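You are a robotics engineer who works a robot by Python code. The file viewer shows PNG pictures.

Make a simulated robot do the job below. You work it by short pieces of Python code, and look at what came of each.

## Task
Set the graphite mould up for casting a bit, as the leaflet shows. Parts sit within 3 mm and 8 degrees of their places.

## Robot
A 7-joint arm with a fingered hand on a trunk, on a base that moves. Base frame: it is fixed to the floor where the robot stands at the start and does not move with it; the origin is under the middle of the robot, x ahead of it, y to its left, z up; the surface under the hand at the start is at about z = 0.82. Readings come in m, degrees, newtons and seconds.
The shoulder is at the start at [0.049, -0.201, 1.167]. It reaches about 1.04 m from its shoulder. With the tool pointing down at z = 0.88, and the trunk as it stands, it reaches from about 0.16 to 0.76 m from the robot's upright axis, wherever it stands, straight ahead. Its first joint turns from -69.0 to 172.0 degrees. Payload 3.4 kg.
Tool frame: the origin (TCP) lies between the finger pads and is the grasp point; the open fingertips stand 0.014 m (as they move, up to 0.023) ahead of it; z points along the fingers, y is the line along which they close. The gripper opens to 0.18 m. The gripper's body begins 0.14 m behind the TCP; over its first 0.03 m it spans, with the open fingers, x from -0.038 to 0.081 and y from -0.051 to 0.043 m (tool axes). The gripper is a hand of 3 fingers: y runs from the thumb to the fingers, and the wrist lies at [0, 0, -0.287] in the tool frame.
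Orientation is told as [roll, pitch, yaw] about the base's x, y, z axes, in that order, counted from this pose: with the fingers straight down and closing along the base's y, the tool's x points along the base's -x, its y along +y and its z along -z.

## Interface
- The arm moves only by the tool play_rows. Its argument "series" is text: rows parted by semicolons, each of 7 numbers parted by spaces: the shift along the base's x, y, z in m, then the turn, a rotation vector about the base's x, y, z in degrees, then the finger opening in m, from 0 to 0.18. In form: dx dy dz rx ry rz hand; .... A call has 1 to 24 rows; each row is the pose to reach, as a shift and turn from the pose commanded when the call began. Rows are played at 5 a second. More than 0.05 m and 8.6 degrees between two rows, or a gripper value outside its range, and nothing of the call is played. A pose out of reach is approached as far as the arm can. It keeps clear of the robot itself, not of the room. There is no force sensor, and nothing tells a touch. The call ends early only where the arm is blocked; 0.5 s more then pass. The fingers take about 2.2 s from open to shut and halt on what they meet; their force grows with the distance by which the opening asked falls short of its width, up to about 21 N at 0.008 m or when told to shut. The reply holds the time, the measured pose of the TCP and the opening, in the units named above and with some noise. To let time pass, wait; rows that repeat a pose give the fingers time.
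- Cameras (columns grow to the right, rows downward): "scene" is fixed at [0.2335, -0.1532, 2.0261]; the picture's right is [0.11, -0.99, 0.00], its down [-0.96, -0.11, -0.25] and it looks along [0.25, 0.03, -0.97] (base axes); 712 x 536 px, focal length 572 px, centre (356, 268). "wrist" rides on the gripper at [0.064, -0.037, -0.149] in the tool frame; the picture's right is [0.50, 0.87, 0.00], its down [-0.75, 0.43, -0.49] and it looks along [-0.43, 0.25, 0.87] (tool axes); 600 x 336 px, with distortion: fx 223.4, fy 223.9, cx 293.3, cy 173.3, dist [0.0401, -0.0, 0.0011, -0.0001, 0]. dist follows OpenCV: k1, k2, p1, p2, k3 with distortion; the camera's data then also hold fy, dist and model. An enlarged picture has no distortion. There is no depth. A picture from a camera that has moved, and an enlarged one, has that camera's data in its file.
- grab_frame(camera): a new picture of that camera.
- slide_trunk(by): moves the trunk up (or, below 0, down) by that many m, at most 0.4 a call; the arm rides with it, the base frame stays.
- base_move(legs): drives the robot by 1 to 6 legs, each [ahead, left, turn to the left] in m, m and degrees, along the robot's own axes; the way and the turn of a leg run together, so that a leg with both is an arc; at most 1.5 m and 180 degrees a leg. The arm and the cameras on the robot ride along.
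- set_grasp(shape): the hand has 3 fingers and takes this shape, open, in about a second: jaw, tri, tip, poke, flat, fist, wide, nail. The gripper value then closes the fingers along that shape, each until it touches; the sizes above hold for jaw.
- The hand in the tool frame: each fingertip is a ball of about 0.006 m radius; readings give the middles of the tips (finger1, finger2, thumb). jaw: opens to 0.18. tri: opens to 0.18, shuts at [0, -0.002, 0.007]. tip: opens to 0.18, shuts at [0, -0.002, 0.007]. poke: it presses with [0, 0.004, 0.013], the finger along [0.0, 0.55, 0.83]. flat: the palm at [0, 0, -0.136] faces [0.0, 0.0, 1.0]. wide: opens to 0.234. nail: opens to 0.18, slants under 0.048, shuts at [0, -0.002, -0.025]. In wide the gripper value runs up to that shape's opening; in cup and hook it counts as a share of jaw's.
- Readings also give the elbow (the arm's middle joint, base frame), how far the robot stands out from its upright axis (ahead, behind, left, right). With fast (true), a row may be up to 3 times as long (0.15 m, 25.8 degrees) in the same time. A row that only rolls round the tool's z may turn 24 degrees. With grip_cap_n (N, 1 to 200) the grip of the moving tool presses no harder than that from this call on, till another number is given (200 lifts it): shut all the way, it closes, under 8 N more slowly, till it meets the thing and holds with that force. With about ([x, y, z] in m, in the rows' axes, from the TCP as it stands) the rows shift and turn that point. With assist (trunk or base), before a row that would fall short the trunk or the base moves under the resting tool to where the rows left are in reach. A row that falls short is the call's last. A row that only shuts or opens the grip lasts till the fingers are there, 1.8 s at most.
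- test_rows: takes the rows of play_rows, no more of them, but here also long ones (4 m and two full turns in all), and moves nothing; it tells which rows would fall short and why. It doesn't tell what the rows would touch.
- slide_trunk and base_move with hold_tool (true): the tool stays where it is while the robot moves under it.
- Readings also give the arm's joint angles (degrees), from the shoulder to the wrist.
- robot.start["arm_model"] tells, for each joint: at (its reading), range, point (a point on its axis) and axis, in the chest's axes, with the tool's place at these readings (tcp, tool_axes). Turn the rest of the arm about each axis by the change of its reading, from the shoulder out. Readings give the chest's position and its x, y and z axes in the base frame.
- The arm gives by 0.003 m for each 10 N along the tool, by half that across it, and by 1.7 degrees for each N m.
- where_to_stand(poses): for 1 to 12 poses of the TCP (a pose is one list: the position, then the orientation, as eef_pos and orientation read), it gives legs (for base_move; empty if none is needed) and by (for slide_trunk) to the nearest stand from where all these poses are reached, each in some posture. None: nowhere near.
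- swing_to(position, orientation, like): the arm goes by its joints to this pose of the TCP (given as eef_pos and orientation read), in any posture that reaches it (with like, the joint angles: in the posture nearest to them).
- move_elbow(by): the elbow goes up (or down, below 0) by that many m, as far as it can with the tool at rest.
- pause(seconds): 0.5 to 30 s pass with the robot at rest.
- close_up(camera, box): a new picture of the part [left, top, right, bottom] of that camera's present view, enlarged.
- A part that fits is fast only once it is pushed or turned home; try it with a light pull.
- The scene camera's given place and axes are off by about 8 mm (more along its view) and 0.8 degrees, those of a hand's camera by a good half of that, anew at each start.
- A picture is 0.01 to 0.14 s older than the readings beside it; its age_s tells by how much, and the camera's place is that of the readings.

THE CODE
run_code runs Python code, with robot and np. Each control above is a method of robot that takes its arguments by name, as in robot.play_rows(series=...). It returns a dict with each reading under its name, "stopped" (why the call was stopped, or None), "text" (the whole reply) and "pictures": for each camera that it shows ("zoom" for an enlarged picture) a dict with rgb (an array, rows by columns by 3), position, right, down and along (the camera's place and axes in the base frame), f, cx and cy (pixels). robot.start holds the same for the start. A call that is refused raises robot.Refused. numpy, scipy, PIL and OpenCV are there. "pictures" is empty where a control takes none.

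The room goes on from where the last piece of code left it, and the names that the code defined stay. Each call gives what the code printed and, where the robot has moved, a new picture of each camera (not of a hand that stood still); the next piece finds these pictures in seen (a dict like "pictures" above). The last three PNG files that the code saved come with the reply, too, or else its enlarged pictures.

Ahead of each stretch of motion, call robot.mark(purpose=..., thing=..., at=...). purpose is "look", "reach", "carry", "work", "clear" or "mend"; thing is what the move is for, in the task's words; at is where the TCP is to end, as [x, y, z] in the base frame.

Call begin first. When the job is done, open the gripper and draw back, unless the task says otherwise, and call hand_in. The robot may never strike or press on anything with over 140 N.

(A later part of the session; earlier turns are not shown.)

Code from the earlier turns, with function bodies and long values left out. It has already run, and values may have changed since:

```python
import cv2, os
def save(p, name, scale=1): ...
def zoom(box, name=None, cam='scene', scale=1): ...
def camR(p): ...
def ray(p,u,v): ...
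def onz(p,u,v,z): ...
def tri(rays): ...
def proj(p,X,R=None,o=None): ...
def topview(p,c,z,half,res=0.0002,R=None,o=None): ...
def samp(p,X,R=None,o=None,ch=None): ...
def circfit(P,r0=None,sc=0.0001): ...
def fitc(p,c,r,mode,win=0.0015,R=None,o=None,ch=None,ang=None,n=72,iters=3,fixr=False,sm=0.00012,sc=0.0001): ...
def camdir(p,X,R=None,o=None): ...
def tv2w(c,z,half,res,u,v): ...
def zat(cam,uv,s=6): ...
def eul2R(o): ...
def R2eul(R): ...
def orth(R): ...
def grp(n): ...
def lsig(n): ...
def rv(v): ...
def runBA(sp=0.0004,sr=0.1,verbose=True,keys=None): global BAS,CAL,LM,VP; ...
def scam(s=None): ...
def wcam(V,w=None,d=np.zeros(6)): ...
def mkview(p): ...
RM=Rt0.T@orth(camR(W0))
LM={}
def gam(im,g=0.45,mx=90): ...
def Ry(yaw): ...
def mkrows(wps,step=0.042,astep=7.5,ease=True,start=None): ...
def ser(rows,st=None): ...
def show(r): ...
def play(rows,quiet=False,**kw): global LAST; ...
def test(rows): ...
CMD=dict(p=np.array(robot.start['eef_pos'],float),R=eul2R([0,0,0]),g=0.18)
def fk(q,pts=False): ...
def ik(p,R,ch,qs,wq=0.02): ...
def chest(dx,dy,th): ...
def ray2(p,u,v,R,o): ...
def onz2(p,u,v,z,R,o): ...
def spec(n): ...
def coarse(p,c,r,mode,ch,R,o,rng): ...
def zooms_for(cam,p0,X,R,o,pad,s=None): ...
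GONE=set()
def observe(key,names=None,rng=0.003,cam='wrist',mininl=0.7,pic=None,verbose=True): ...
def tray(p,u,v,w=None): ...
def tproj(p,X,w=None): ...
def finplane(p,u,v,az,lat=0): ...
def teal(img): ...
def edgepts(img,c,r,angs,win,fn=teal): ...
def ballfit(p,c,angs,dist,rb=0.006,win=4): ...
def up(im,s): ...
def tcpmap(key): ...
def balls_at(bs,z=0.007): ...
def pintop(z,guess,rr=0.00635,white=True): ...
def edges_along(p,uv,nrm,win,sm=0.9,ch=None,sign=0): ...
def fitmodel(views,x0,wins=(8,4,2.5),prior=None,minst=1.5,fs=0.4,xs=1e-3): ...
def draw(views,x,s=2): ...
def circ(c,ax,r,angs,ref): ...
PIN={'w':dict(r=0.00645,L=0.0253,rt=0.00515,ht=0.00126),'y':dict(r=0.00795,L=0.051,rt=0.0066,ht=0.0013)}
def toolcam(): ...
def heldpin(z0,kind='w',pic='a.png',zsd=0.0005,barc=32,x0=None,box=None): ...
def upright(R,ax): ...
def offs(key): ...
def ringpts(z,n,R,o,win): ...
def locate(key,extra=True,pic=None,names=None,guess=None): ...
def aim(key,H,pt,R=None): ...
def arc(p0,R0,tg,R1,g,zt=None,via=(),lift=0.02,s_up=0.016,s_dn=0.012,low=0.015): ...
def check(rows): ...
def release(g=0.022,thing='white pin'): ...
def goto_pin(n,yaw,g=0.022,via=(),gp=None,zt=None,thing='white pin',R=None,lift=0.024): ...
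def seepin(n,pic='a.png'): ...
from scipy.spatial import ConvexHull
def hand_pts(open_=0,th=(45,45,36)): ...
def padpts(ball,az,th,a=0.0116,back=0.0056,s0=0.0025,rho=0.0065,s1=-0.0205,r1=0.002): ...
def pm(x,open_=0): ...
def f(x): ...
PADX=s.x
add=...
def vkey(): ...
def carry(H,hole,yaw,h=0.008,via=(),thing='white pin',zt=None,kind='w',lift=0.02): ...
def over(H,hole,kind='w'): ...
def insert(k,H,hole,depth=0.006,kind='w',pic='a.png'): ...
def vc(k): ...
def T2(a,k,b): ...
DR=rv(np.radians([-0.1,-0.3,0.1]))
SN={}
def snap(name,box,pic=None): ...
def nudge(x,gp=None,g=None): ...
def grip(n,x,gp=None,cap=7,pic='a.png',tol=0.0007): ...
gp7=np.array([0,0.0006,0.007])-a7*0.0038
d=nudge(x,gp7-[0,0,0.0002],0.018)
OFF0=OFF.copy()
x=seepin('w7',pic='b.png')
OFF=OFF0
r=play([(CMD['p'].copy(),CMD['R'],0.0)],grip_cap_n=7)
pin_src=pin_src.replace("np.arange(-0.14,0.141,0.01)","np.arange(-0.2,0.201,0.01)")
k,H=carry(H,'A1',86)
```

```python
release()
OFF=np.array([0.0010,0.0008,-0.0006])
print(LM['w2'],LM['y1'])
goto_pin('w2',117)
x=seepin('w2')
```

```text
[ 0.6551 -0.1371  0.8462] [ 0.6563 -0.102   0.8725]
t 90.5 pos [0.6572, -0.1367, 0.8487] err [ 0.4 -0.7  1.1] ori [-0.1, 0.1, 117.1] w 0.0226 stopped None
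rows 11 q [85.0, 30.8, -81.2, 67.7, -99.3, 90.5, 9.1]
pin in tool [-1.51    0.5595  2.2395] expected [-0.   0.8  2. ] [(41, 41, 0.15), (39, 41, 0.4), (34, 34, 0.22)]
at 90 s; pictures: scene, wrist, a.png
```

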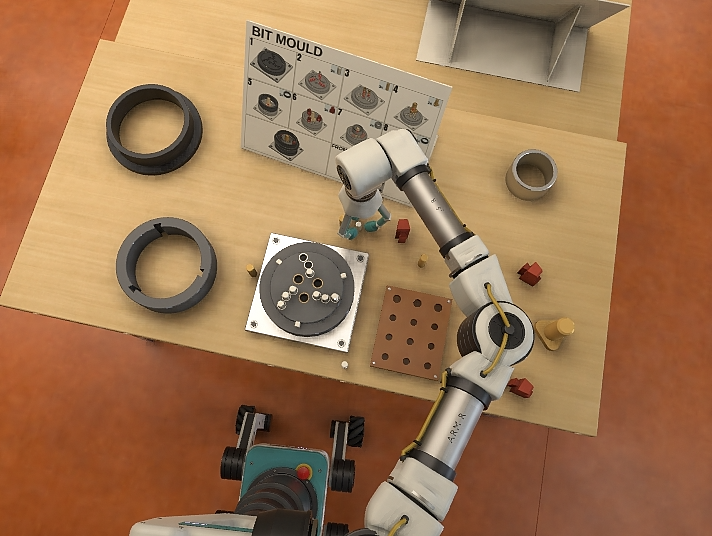

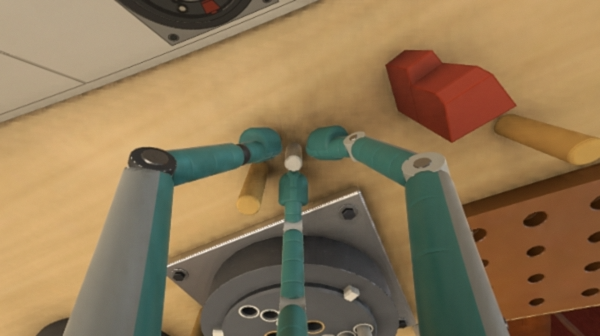

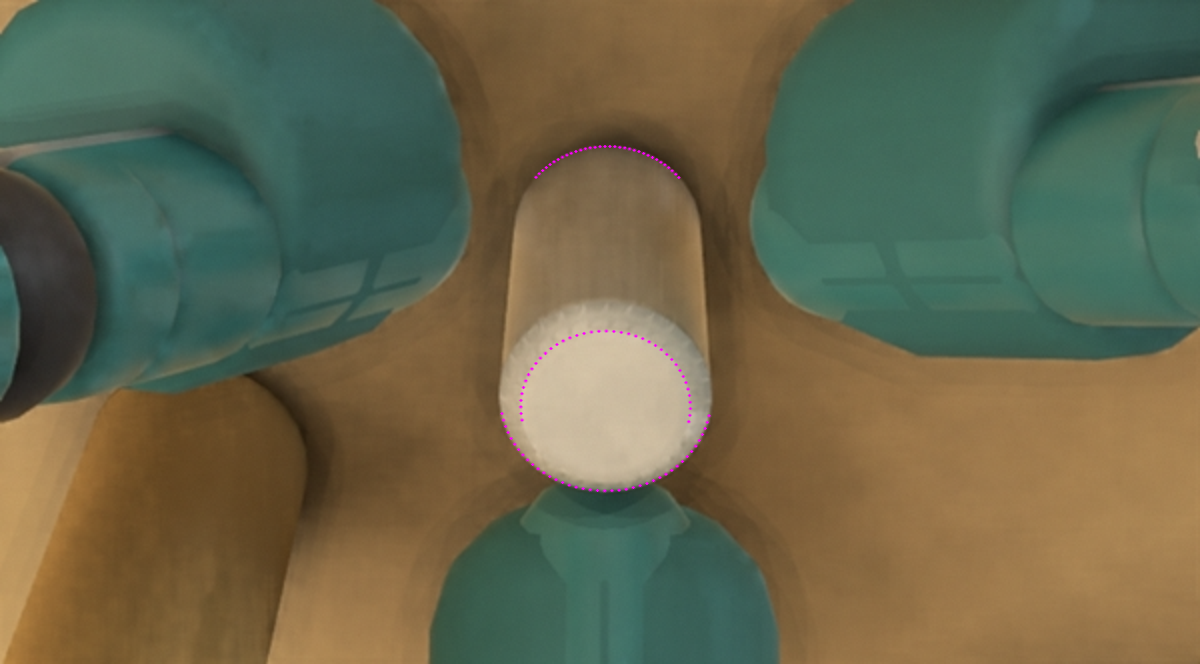

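```python
snap('r1_c',[370,40,540,150],'b.png'); snap('y1_a',[205,155,305,222]); snap('y2_a',[485,105,600,175],'c.png')
H=grip('w2',x)
k,H=carry(H,'A2',106.5)
```

```text
t 91.8 pos [0.6566, -0.1364, 0.8463] err [ 0.3 -1.9 -1. ] ori [-0.2, 0.1, 117.1] w 0.0109 stopped None
[[0.0101, 0.0064, 0.0066], [-0.0078, 0.005, 0.0076], [0.0002, -0.0106, 0.0073]]
held: top [ 0.8042 -0.4017  0.0485] bottom [ 0.4024  0.2281 26.598 ] tilt [-0.8668  1.3588] [(41, 41, 0.18), (33, 33, 0.02), (39, 41, 0.17)]
t 94.2 pos [0.5455, -0.04, 0.9047] err [ 0.3 -0.1 -1. ] ori [-1.5, 1.0, 106.7] w 0.0109 stopped None
rows 9 q [89.3, 29.2, -81.3, 91.4, -96.4, 96.0, 44.7]
locate v24 {'A2': 18, 'YC': 26, 'YA': 19, 'C1': 49, 'C2': 23, 'YB': 72, 'B1': 25, 'C3': 25, 'B3': 30} med 0.05 d [-2.1943  0.5143  0.3433] [ 0.0311 -0.0057 -0.0212] sd [0.0596 0.0655 0.1384]
held: top [ 3.7323 -2.1797 -6.9926] bottom [ 6.5014 -3.9239 19.365 ] tilt [ 5.9737 -3.7626] [(27, 41, 0.67), (33, 33, 0.14), (25, 41, 0.82)]
off [1.308  1.3471 0.3993] [ 0.1473  0.0176 -0.0863] bottom rel hole [ 5.1305 -5.0213 14.5787] axis [ 7.1698 -5.3215]
at 94 s; pictures: scene, wrist, b.png, c.png, a.png
```

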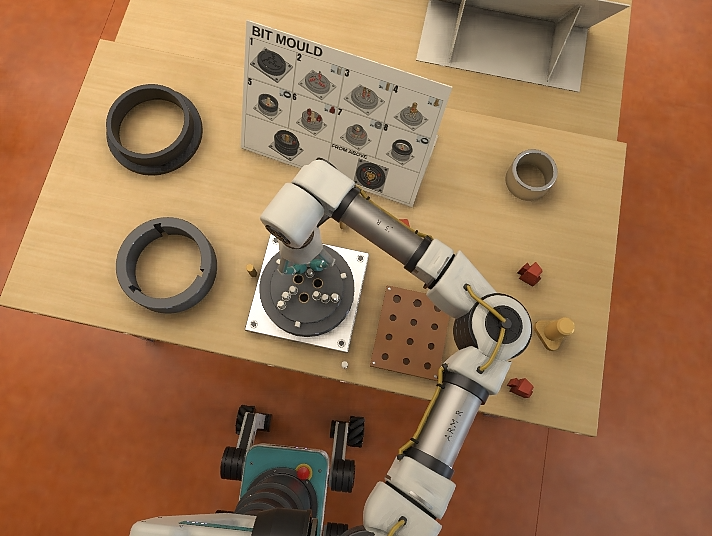

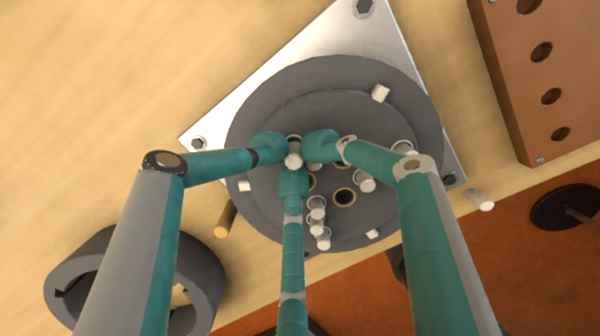

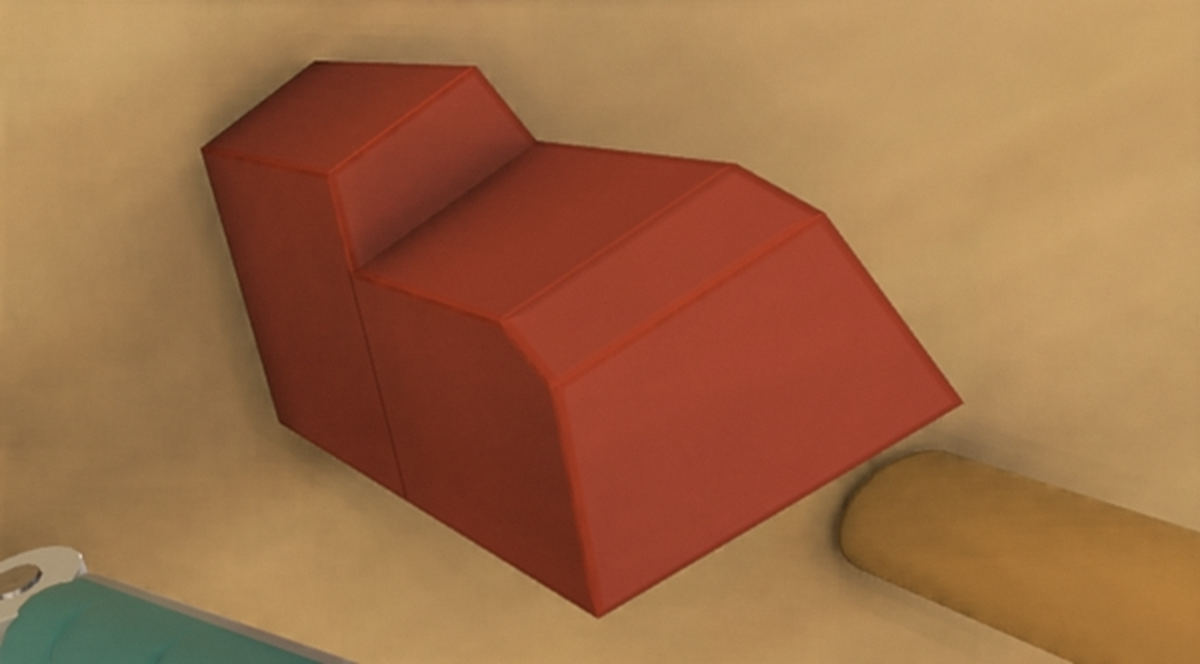

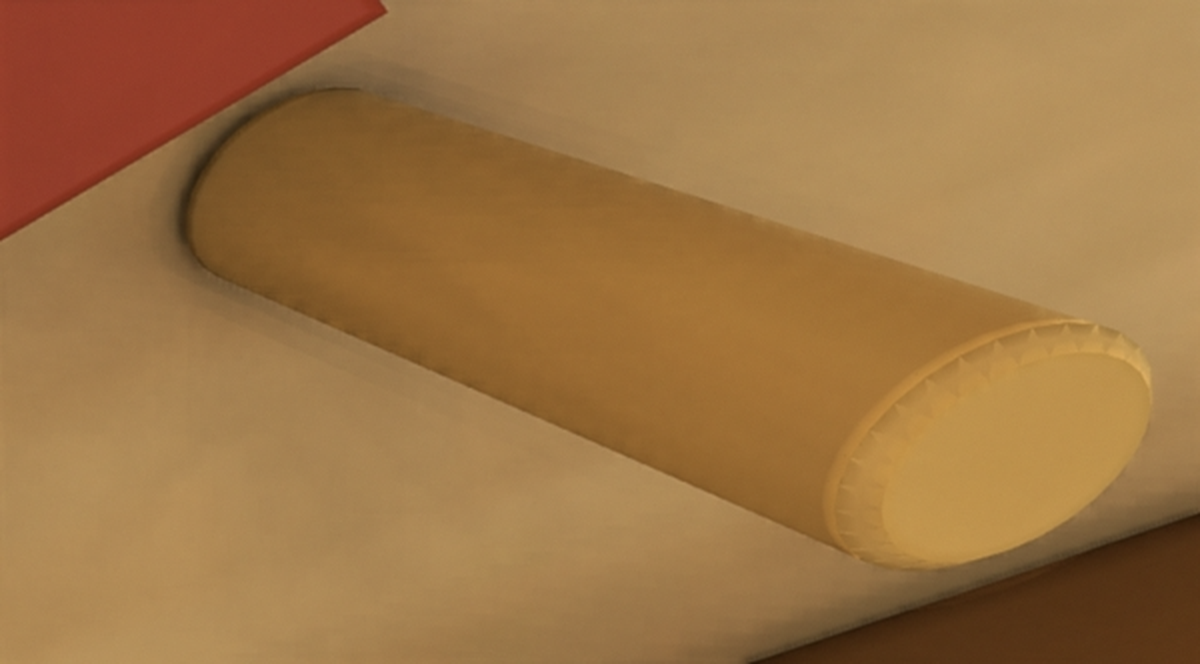

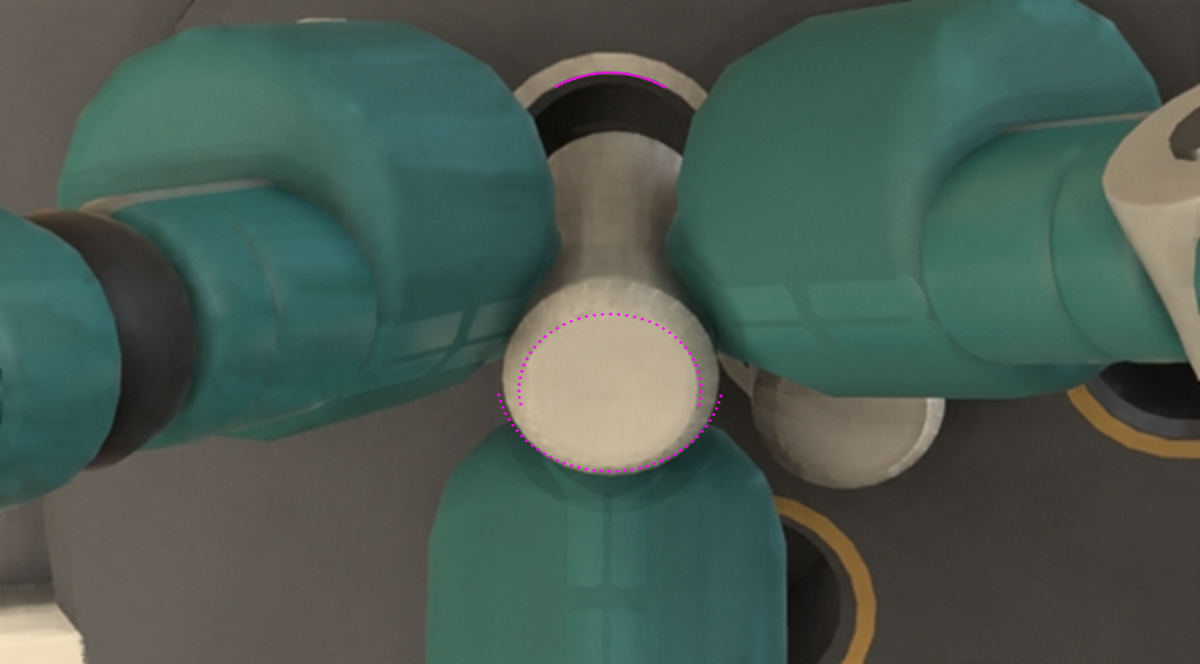

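```python
pin_src=pin_src.replace("x0=None,box=None","x0=None,box=None,a0=(0,0),rng=0.12").replace("for a in np.arange(-0.2,0.201,0.01)","for a in a0[0]+np.arange(-rng,rng+.001,0.01)").replace("for b in np.arange(-0.2,0.201,0.01)","for b in a0[1]+np.arange(-rng,rng+.001,0.01)").replace("pr=lambda x:(x[2]-z0)/zsd*0.5","pr=lambda x:np.full(40,(x[2]-z0)/zsd*0.08)").replace("prior=lambda x:[pr(x),x[3]*100,x[4]*100]","prior=lambda x:np.r_[pr(x),(x[3]-a0[0])*100,(x[4]-a0[1])*100]")
exec(pin_src)
exec(add[add.index('def over'):add.index('def insert')].replace("zsd=0.0002","zsd=0.00008,a0=H['ax'][:2],rng=0.05"))
H=dict(top=np.array([0.0004,-0.0002,0.0009]),ax=np.array([-0.015,0.02,1.]))
k,H=over(H,'A2')
```

```text
locate v25 {'A2': 18, 'YC': 26, 'YA': 19, 'C1': 49, 'C2': 23, 'YB': 72, 'B1': 25, 'C3': 25, 'B3': 30} med 0.074 d [-2.1911  0.513   0.3532] [ 0.0315 -0.0071 -0.0188] sd [0.0597 0.0658 0.1383]
held: top [ 0.3408 -0.1337  0.8486] bottom [ 0.1183  0.2703 27.4046] tilt [-0.4799  0.8716] [(41, 41, 0.2), (33, 33, 0.04), (34, 41, 0.62)]
off [1.3048 1.3484 0.3893] [ 0.1469  0.019  -0.0887] bottom rel hole [-0.45   -0.2102  6.3043] axis [ 0.8972 -0.4768]
at 94 s; pictures: a.png
```

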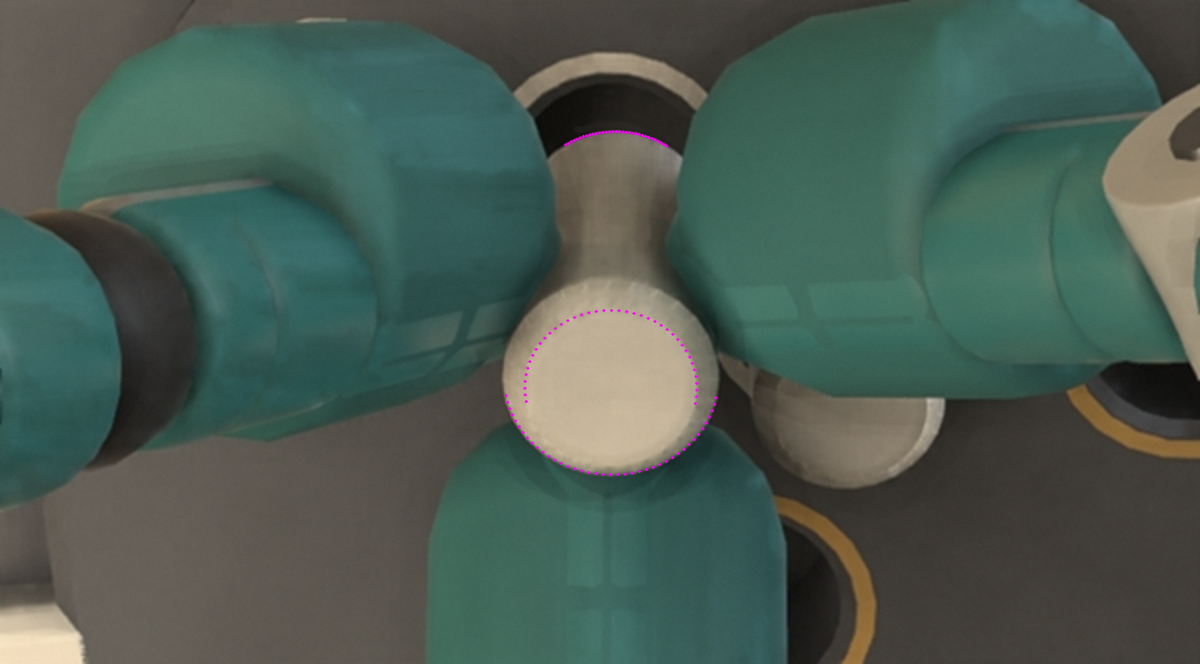

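```python
insert(k,H,'A2',depth=0.0058)
```

```text
t 95.7 pos [0.5454, -0.0402, 0.8935] err [-0.2 -0.5 -0.1] ori [-1.5, 1.0, 106.8] w 0.0115 stopped None
locate v26 {'A2': 11, 'YC': 34, 'YA': 33, 'C1': 48, 'C2': 22, 'YB': 72, 'B1': 32, 'B3': 25, 'C3': 20} med 0.05 d [-1.9931 -0.8763  0.4323] [ 0.0363 -0.011   0.0399] sd [0.0597 0.0591 0.1364]
top in tool moved [-0.0686  0.0001  0.    ] off [ 0.2941  1.9492 -0.0018] top rel hole [ 0.5745 -0.3127 21.145 ] depth 5.4
at 96 s; pictures: scene, wrist, a.png
```

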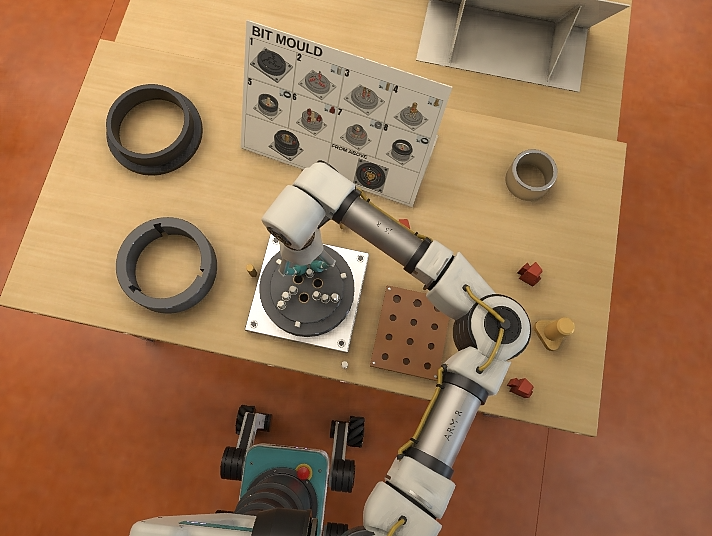

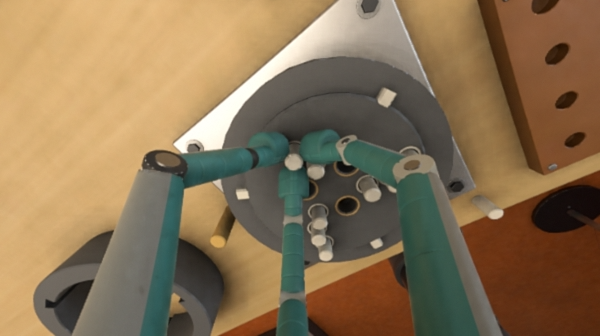

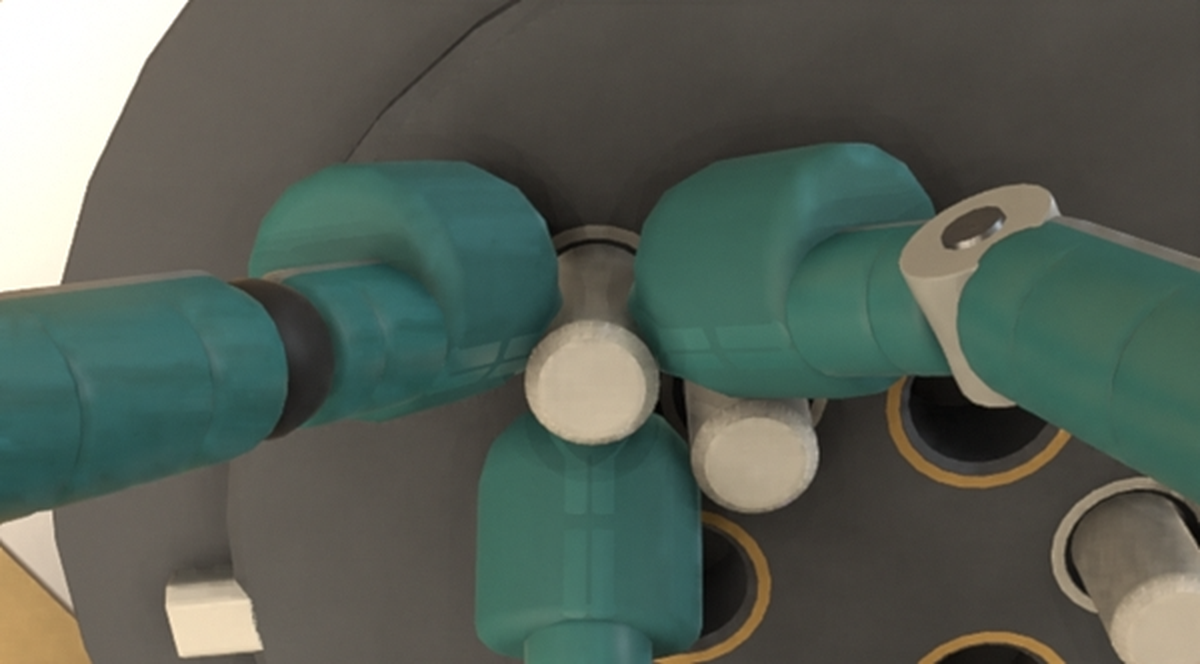

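```python
zp=zoom([300,320,400,390],'a.png'); 
zc=zoom([420,150,520,215],'b.png',cam='wrist',scale=2)
print(T2((348.3,351),'v26',(475,191.5)),T2((368.5,252.5),'v12',(198,209)),T2((246,329.5),'v12',(495,105)))
print(LM['w6'])
```

```text
(array([ 0.3782, -0.1405,  0.8354]), np.float64(3.0)) (array([ 0.5985, -0.1649,  0.8281]), np.float64(0.3)) (array([0.4013, 0.0756, 0.8319]), np.float64(0.5))
[ 0.3495 -0.1388  0.8462]
at 96 s; pictures: a.png, b.png
```

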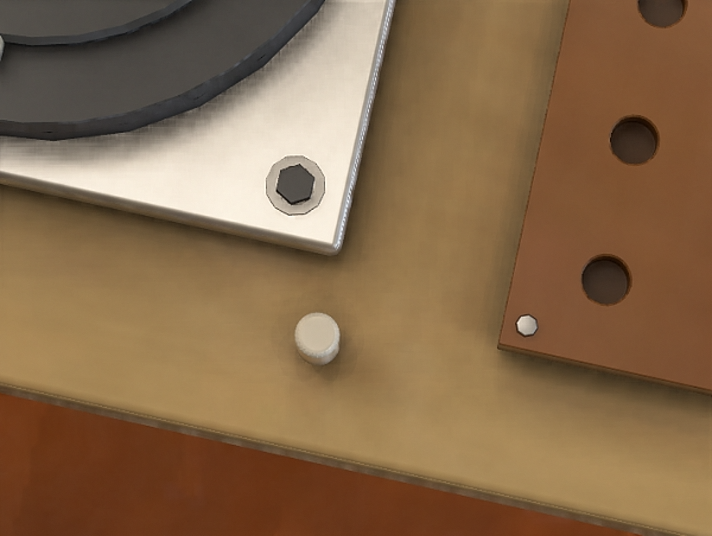

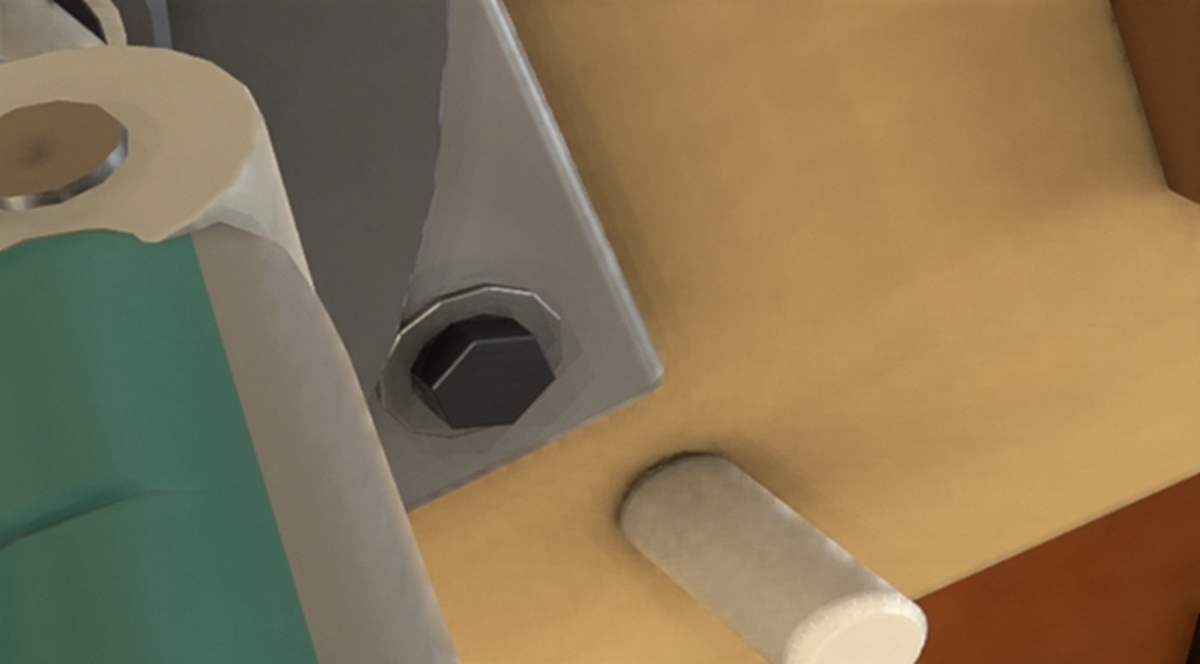

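```python
release()
OFF=np.array([0.0006,0.0015,-0.0006])
goto_pin('w6',135)
x=seepin('w6')
zoom([270,245,350,320],'c.png',scale=1.0)
```

```text
t 99.8 pos [0.3496, -0.1375, 0.8473] err [-1.  -0.7 -0.3] ori [-0.1, 0.1, 134.9] w 0.0243 stopped None
rows 12 q [80.5, 52.4, -82.7, 129.5, -99.3, 92.6, 31.3]
pin in tool [-0.9744  1.3119  3.1477] expected [0.  0.8 2. ] [(40, 41, 0.18), (39, 41, 0.56), (34, 34, 0.25)]
at 100 s; pictures: scene, wrist, a.png, c.png
```

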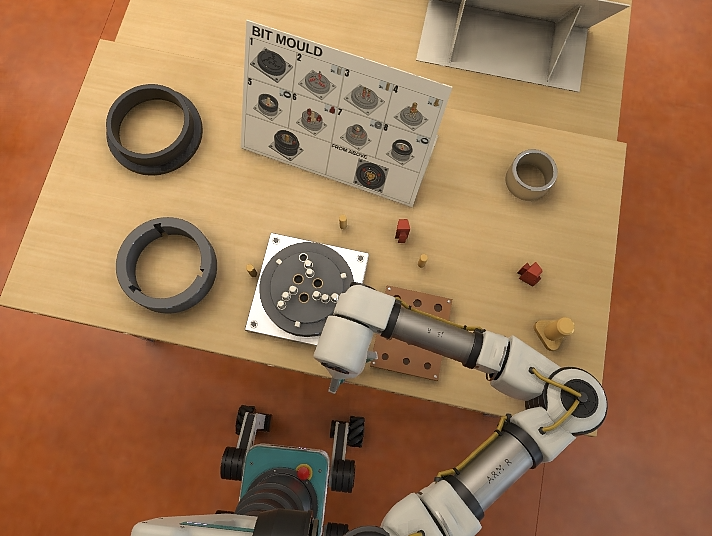

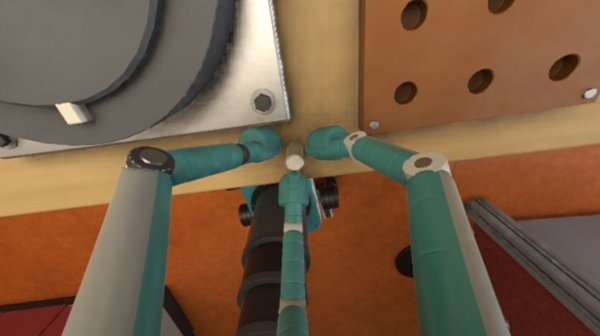

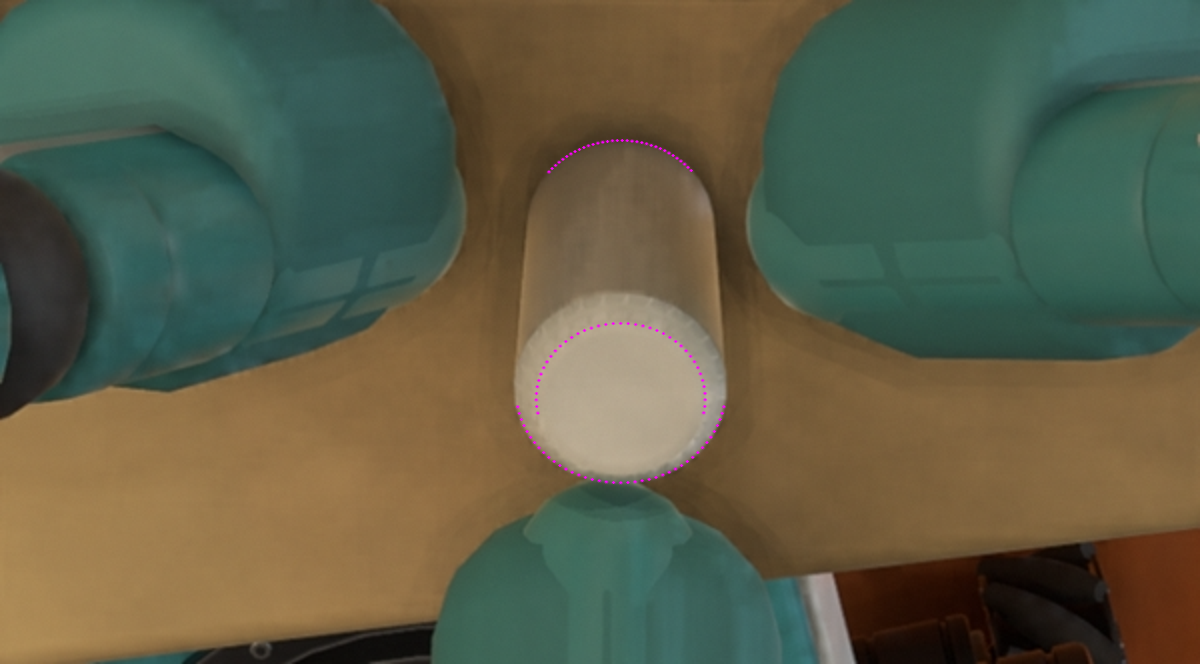

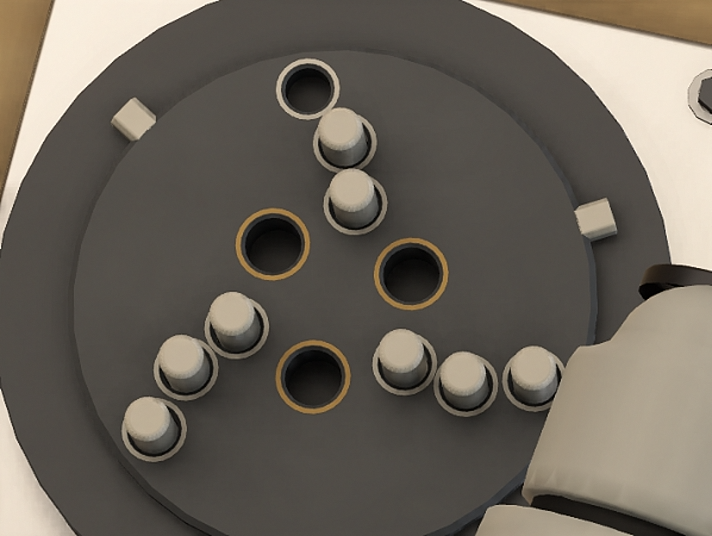

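```python
H=grip('w6',x)
OFFM=np.array([0.0007,0.0014,-0.0003])
k,H=carry(H,'A3',130.3,zt=0.95)
```

```text
t 101.0 pos [0.3494, -0.1372, 0.8461] err [-0.2 -0.8 -0.3] ori [-0.1, 0.1, 134.9] w 0.0145 stopped None
[[0.0079, 0.0046, 0.0055], [-0.0079, 0.0052, 0.0058], [0.0002, -0.0122, 0.0062]]
held: top [-0.8996 -1.2327  1.3733] bottom [-0.3499 -0.594  27.9199] tilt [1.1859 1.3778] [(41, 41, 0.22), (33, 33, 0.04), (26, 41, 0.83)]
t 104.0 pos [0.5609, -0.0291, 0.9078] err [ 0.4 -0.3  0.6] ori [-1.6, -1.1, 130.6] w 0.0132 stopped None
rows 12 q [89.3, 27.9, -80.6, 86.9, -94.8, 94.9, 17.8]
locate v27 {'A3': 21, 'A1': 21, 'YC': 30, 'YA': 72, 'C1': 28, 'YB': 70, 'B1': 45, 'C3': 8, 'B2': 46, 'B3': 24} med 0.05 d [-2.3657 -1.2733 -0.2342] [-0.0196 -0.0097  0.0068] sd [0.0624 0.0652 0.151 ]
held: top [-0.6702 -2.0549  1.1701] bottom [-0.1875 -0.7527 27.6938] tilt [1.0412 2.8091] [(41, 41, 0.41), (33, 33, 0.03), (40, 41, 0.59)]
off [ 0.6362  1.1991 -1.5297] [ 0.0807  0.0991 -0.115 ] bottom rel hole [0.4759 0.0881 9.4564] axis [-0.7829 -1.0007]
at 104 s; pictures: scene, wrist, a.png
```

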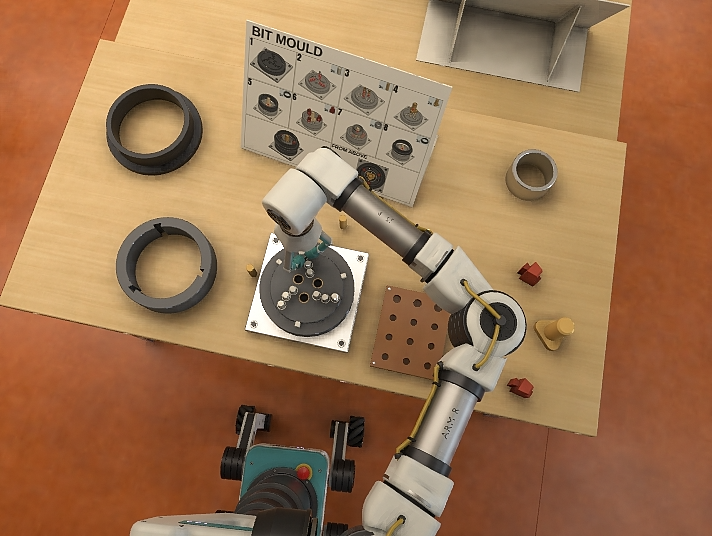

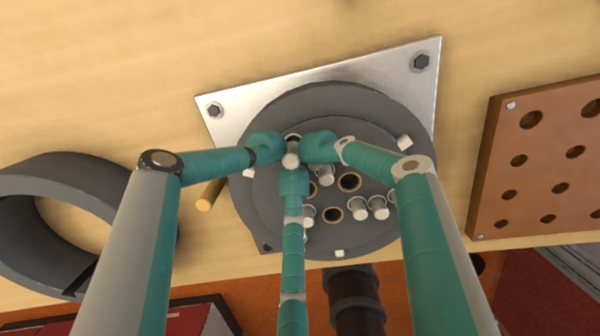

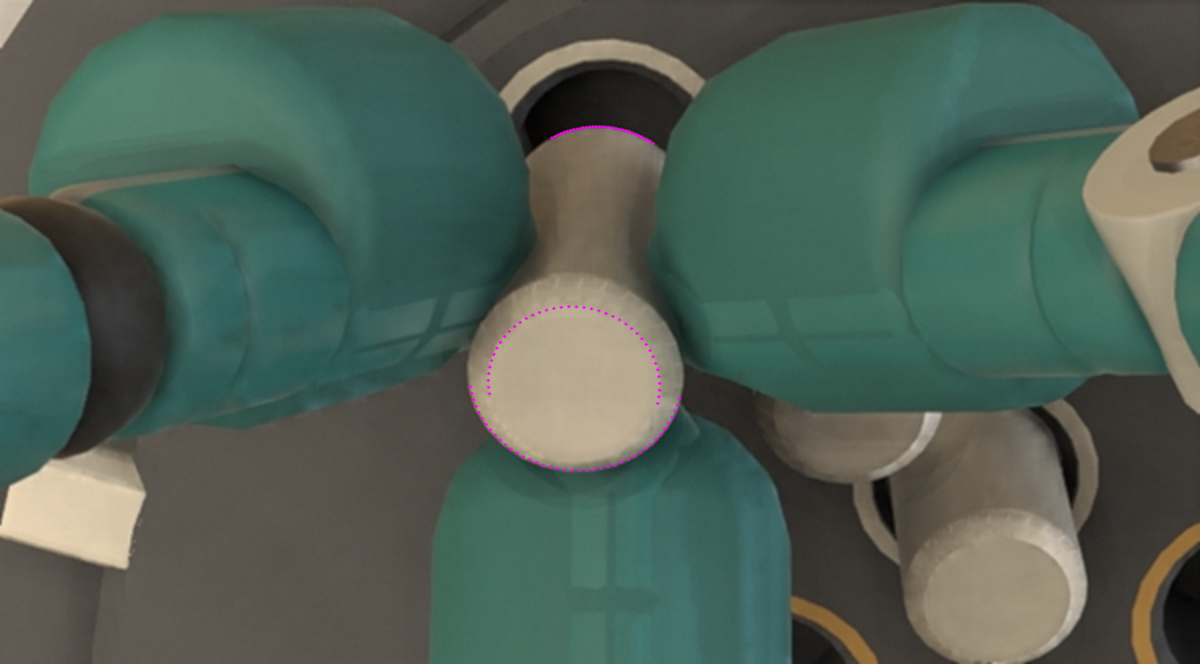

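```python
za=zoom([225,110,365,210],cam='wrist')
im=up(za['rgb'],2).copy(); Ps=[pm(PADX,o)[i] for i,o in enumerate((-0.0016,-0.0002,0.0026))]
for Pp in Ps:
    uv=tproj(za,Pp)*2; h=ConvexHull(uv); cv2.polylines(im,[uv[h.vertices].astype(np.int32)],True,(255,0,255),1)
save(im,'a.png')
p,Rt=tcpmap(k)
for dyaw in (-3,-1.5,0,1.5,3):
  s_=''
  for dep in (0.0,0.002,0.004,0.006):
    Rn=rv([0,0,np.radians(dyaw)])@Rt; pn=LM['A3']-[0,0,dep]-Rn@H['bot']; o_=[]
    for Pp in Ps[:2]:
        X=Pp@Rn.T+pn; dr_=np.linalg.norm(X[:,:2]-LM['A2'][:2],axis=1)-0.0065; dz=X[:,2]-(LM['A2'][2]+0.0185)
        o_.append(np.max(np.c_[dr_,dz,(dr_+dz+0.0013)/1.414],axis=1).min()*1e3)
    s_+=' dep %.0f: %.1f %.1f |'%(dep*1e3,*o_)
  print(dyaw,s_)
```

```text
-3  dep 0: -0.1 1.2 | dep 2: -0.4 1.0 | dep 4: -0.5 0.7 | dep 6: -0.5 0.7 |
-1.5  dep 0: 0.3 0.8 | dep 2: 0.1 0.6 | dep 4: -0.1 0.3 | dep 6: -0.1 0.3 |
0  dep 0: 0.7 0.3 | dep 2: 0.5 0.2 | dep 4: 0.3 -0.1 | dep 6: 0.3 -0.1 |
1.5  dep 0: 1.1 -0.1 | dep 2: 0.8 -0.2 | dep 4: 0.7 -0.5 | dep 6: 0.7 -0.5 |
3  dep 0: 1.5 -0.4 | dep 2: 1.2 -0.7 | dep 4: 1.2 -1.0 | dep 6: 1.2 -1.0 |
at 104 s; pictures: a.png
```

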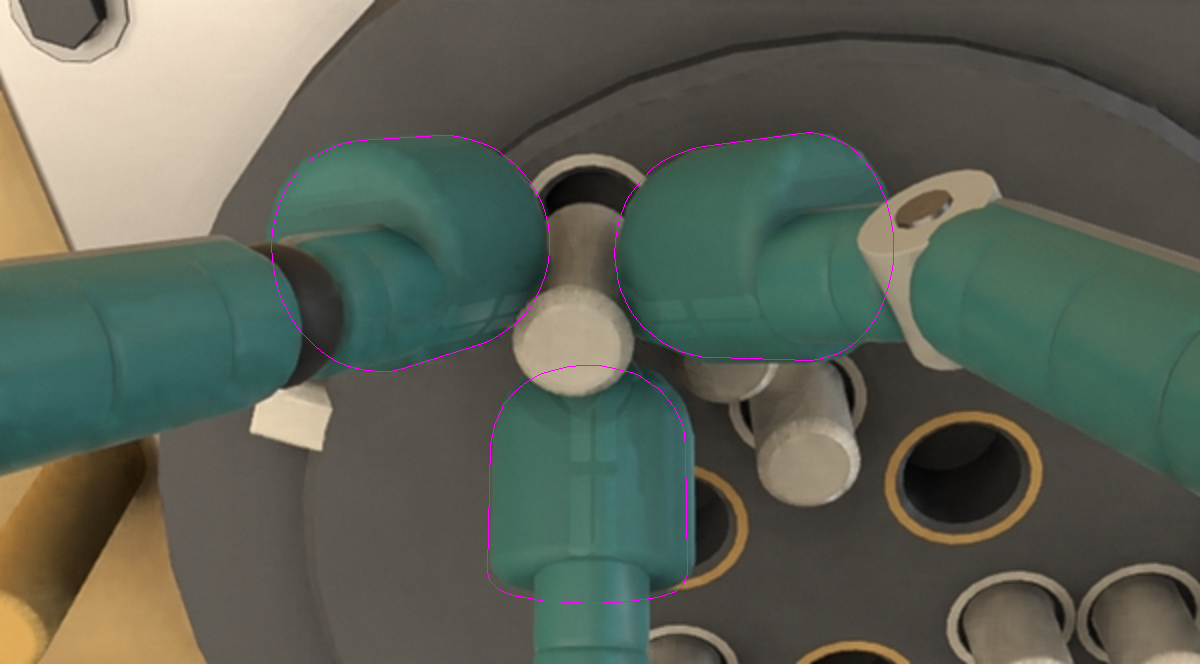

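```python
insert(k,H,'A3',depth=0.005)
```

```text
t 105.6 pos [0.559, -0.0301, 0.8932] err [-1.1 -1.2  0.5] ori [-1.6, -1.1, 130.6] w 0.0132 stopped None
locate v28 {'A3': 13, 'A1': 30, 'YC': 36, 'C1': 29, 'YA': 72, 'YB': 72, 'B1': 45, 'B2': 46, 'B3': 16, 'C3': 6} med 0.051 d [-3.6529  0.8993  0.0307] [-0.0371 -0.0106  0.067 ] sd [0.0678 0.0587 0.1462]
top in tool moved [ 0.0542 -0.3208  0.    ] off [ 1.0898  1.6062 -1.3501] top rel hole [ 0.1887  0.2238 21.3823] depth 5.2
at 106 s; pictures: scene, wrist, a.png
```

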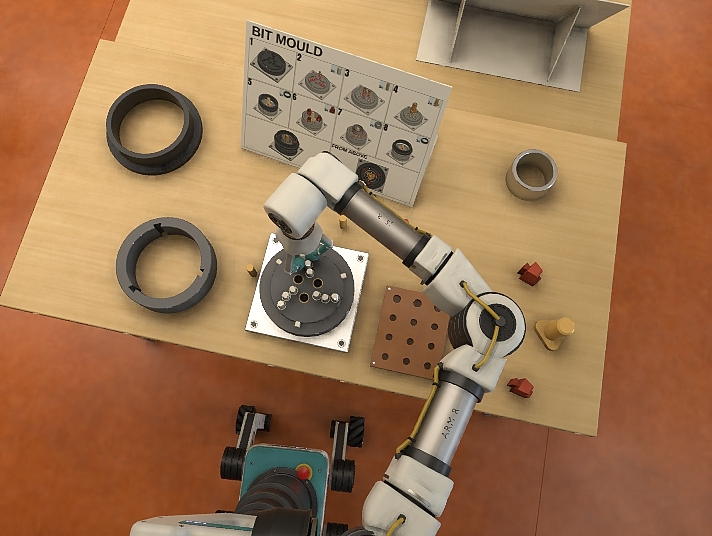

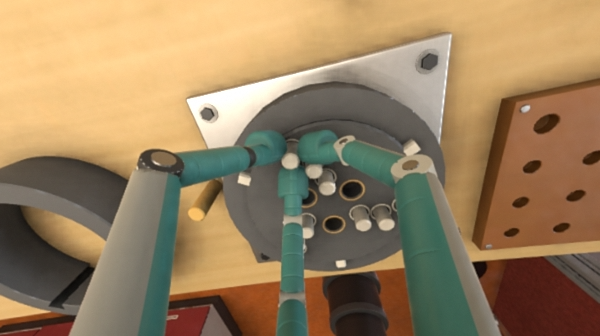

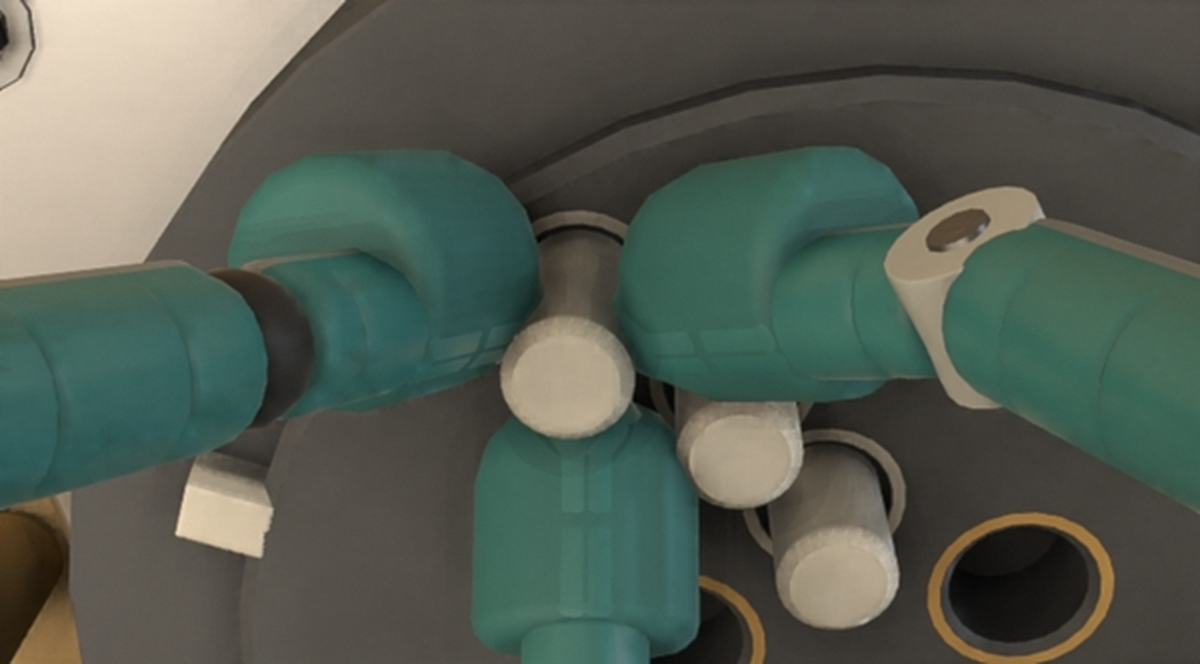

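```python
def snapcam(name,x=None,lm=None):
    S=SN[name]; Rc,o=toolcam(); Rt=S['V']['R']@RM.T
    p=LM[lm]-Rt@x; return Rt@Rc,p+Rt@o
xw2=np.array([-1.51,0.5595,2.2395])*1e-3
Rw,ow=snapcam('y2_a',xw2,'w2'); z=SN['y2_a']['z']; c=LM['y2']; ref=(ow-c)*[1,1,0]; zb=0.8196+0.0013
def yV(z,Rw,ow,ref,barc): return [(z,Rw,ow,lambda x:circ([x[0],x[1],x[3]],[0,0,1],x[2],np.r_[75:100:3,260:286:3],ref)),
   (z,Rw,ow,lambda x:circ([x[0],x[1],zb],[0,0,1],x[2],barc,ref)),
   (z,Rw,ow,lambda x:circ([x[0],x[1],x[3]+0.0013],[0,0,1],x[2]-0.0013,np.arange(-100,231,5),ref))]
V=yV(z,Rw,ow,ref,np.arange(-80,81,4)); x,info=fitmodel(V,[c[0],c[1],0.008,c[2]],wins=(12,6,3,2)); print(x*1e3,c*1e3,info,'L',x[3]-zb)
save(draw(V,x)[0],'a.png')
C0=np.mean([LM[n] for n in ('YA','YB','YC')],0); print(C0,[ (n,np.degrees(np.arctan2(*(LM[n]-C0)[1::-1])).round(1),np.linalg.norm(LM[n]-C0).round(5)) for n in ('YA','YB','YC')])
for op in (0.0015,0.007):
  Pp=np.vstack(pm(PADX,op))
  for up_ in (0,0.004):
    s_=''
    for gapaz in (84,90,96,204,210,216,324,330,336):
        cl=[]
        for sg in (-30,30):
            nb=0.0413*np.array([np.cos(np.radians(gapaz+sg)),np.sin(np.radians(gapaz+sg))]); dr_=np.linalg.norm(Pp[:,:2]-nb,axis=1)-0.008; dz=0.0007+up_-Pp[:,2]
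            cl.append(np.max(np.c_[dr_,dz,(dr_+dz+0.0013)/1.414],axis=1).min()*1e3)
        s_+=' %d:%.1f'%(gapaz,min(cl))
    print(op,up_,s_)
```

```text
[ 586.7941 -282.1182    7.9404  872.8418] [ 586.5831 -282.2418  872.5296] [(17, 18, 0.17), (35, 41, 0.38), (57, 67, 0.07)] L 0.05194181713731705
[ 0.4981 -0.0438  0.8716] [('YA', np.float64(-66.3), np.float64(0.02394)), ('YB', np.float64(173.6), np.float64(0.02396)), ('YC', np.float64(53.6), np.float64(0.02395))]
0.0015 0  84:0.9 90:3.3 96:1.0 204:0.4 210:2.8 216:4.0 324:3.3 330:2.6 336:0.2
0.0015 0.004  84:2.5 90:4.5 96:2.5 204:2.1 210:4.0 216:5.3 324:4.7 330:3.9 336:2.0
0.007 0  84:-0.7 90:2.2 96:-0.8 204:-1.5 210:1.4 216:1.2 324:0.4 330:1.3 336:-1.6
0.007 0.004  84:0.4 90:3.0 96:0.4 204:-0.3 210:2.3 216:2.1 324:1.6 330:2.2 336:-0.4
at 106 s; pictures: a.png
```

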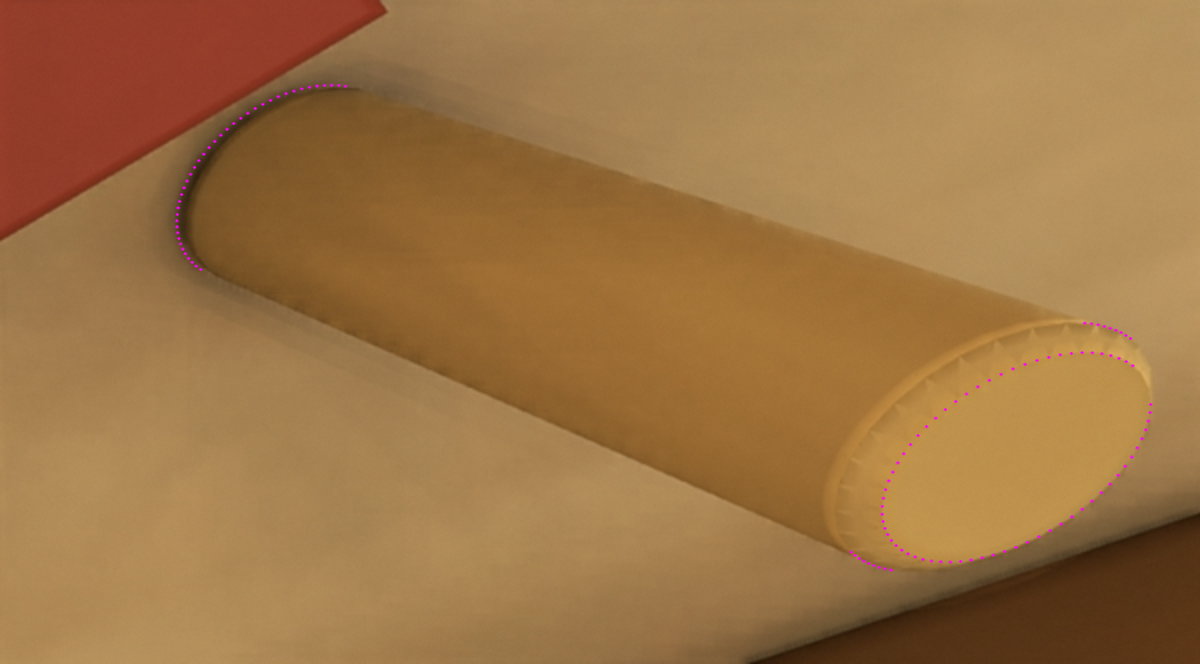

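```python
PIN['y']=dict(r=0.00795,L=0.0512,rt=0.00665,ht=0.0013)
for n in ('y1','y2','y3'): LM[n][2]=0.8724
def seepin(n,pic='a.png'):
    kind=n[0]; Q=PIN[kind]; z=zoom([238,120,348,186],cam='wrist'); Rc,o=toolcam()
    Rt=DR.T@CMD['R']; c=Rt.T@(LM[n]-(CMD['p']-OFF)); a=Rt.T@[0,0,-1.]
    c2=coarse(z,c-a*Q['ht'],Q['rt'],'in',[1,1,0],Rc,o,0.0035)+a*Q['ht']; ref=(o-c2)*[1,1,0]
    V=[(z,Rc,o,lambda x:circ(x[:3],a,Q['r'],np.arange(100,261,4),ref)),(z,Rc,o,lambda x:circ(x[:3]-a*Q['ht'],a,Q['rt'],np.arange(-100,101,5),ref))]
    x,info=fitmodel(V,c2,wins=(6,3,2),prior=lambda x:np.full(40,(x[2]-c[2])/0.0005*0.08))
    V.append((z,Rc,o,lambda x:circ(x[:3]+a*Q['L'],a,Q['r'],np.arange(-50,51,3),ref)))
    if pic: save(draw(V,x)[0],pic)
    print('pin in tool',x*1e3,'expected',c*1e3,info); return x
release()
OFF=np.array([0.001,0.0018,-0.0004]); GP=np.array([0,0.0,0.001])
goto_pin('y1',128,g=0.027,thing='yellow pin')
x=seepin('y1')
zoom([270,245,350,320],'c.png',scale=1.0)
```

```text
t 109.0 pos [0.6574, -0.102, 0.872] err [ 0.1 -1.8 -1. ] ori [-0.1, 0.1, 128.1] w 0.0275 stopped None
rows 8 q [88.2, 27.1, -81.9, 66.8, -97.6, 92.5, 1.0]
pin in tool [-0.8523  0.6941  0.2459] expected [0. 0. 1.] [(38, 41, 0.2), (32, 41, 0.37)]
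at 109 s; pictures: scene, wrist, a.png, c.png
```

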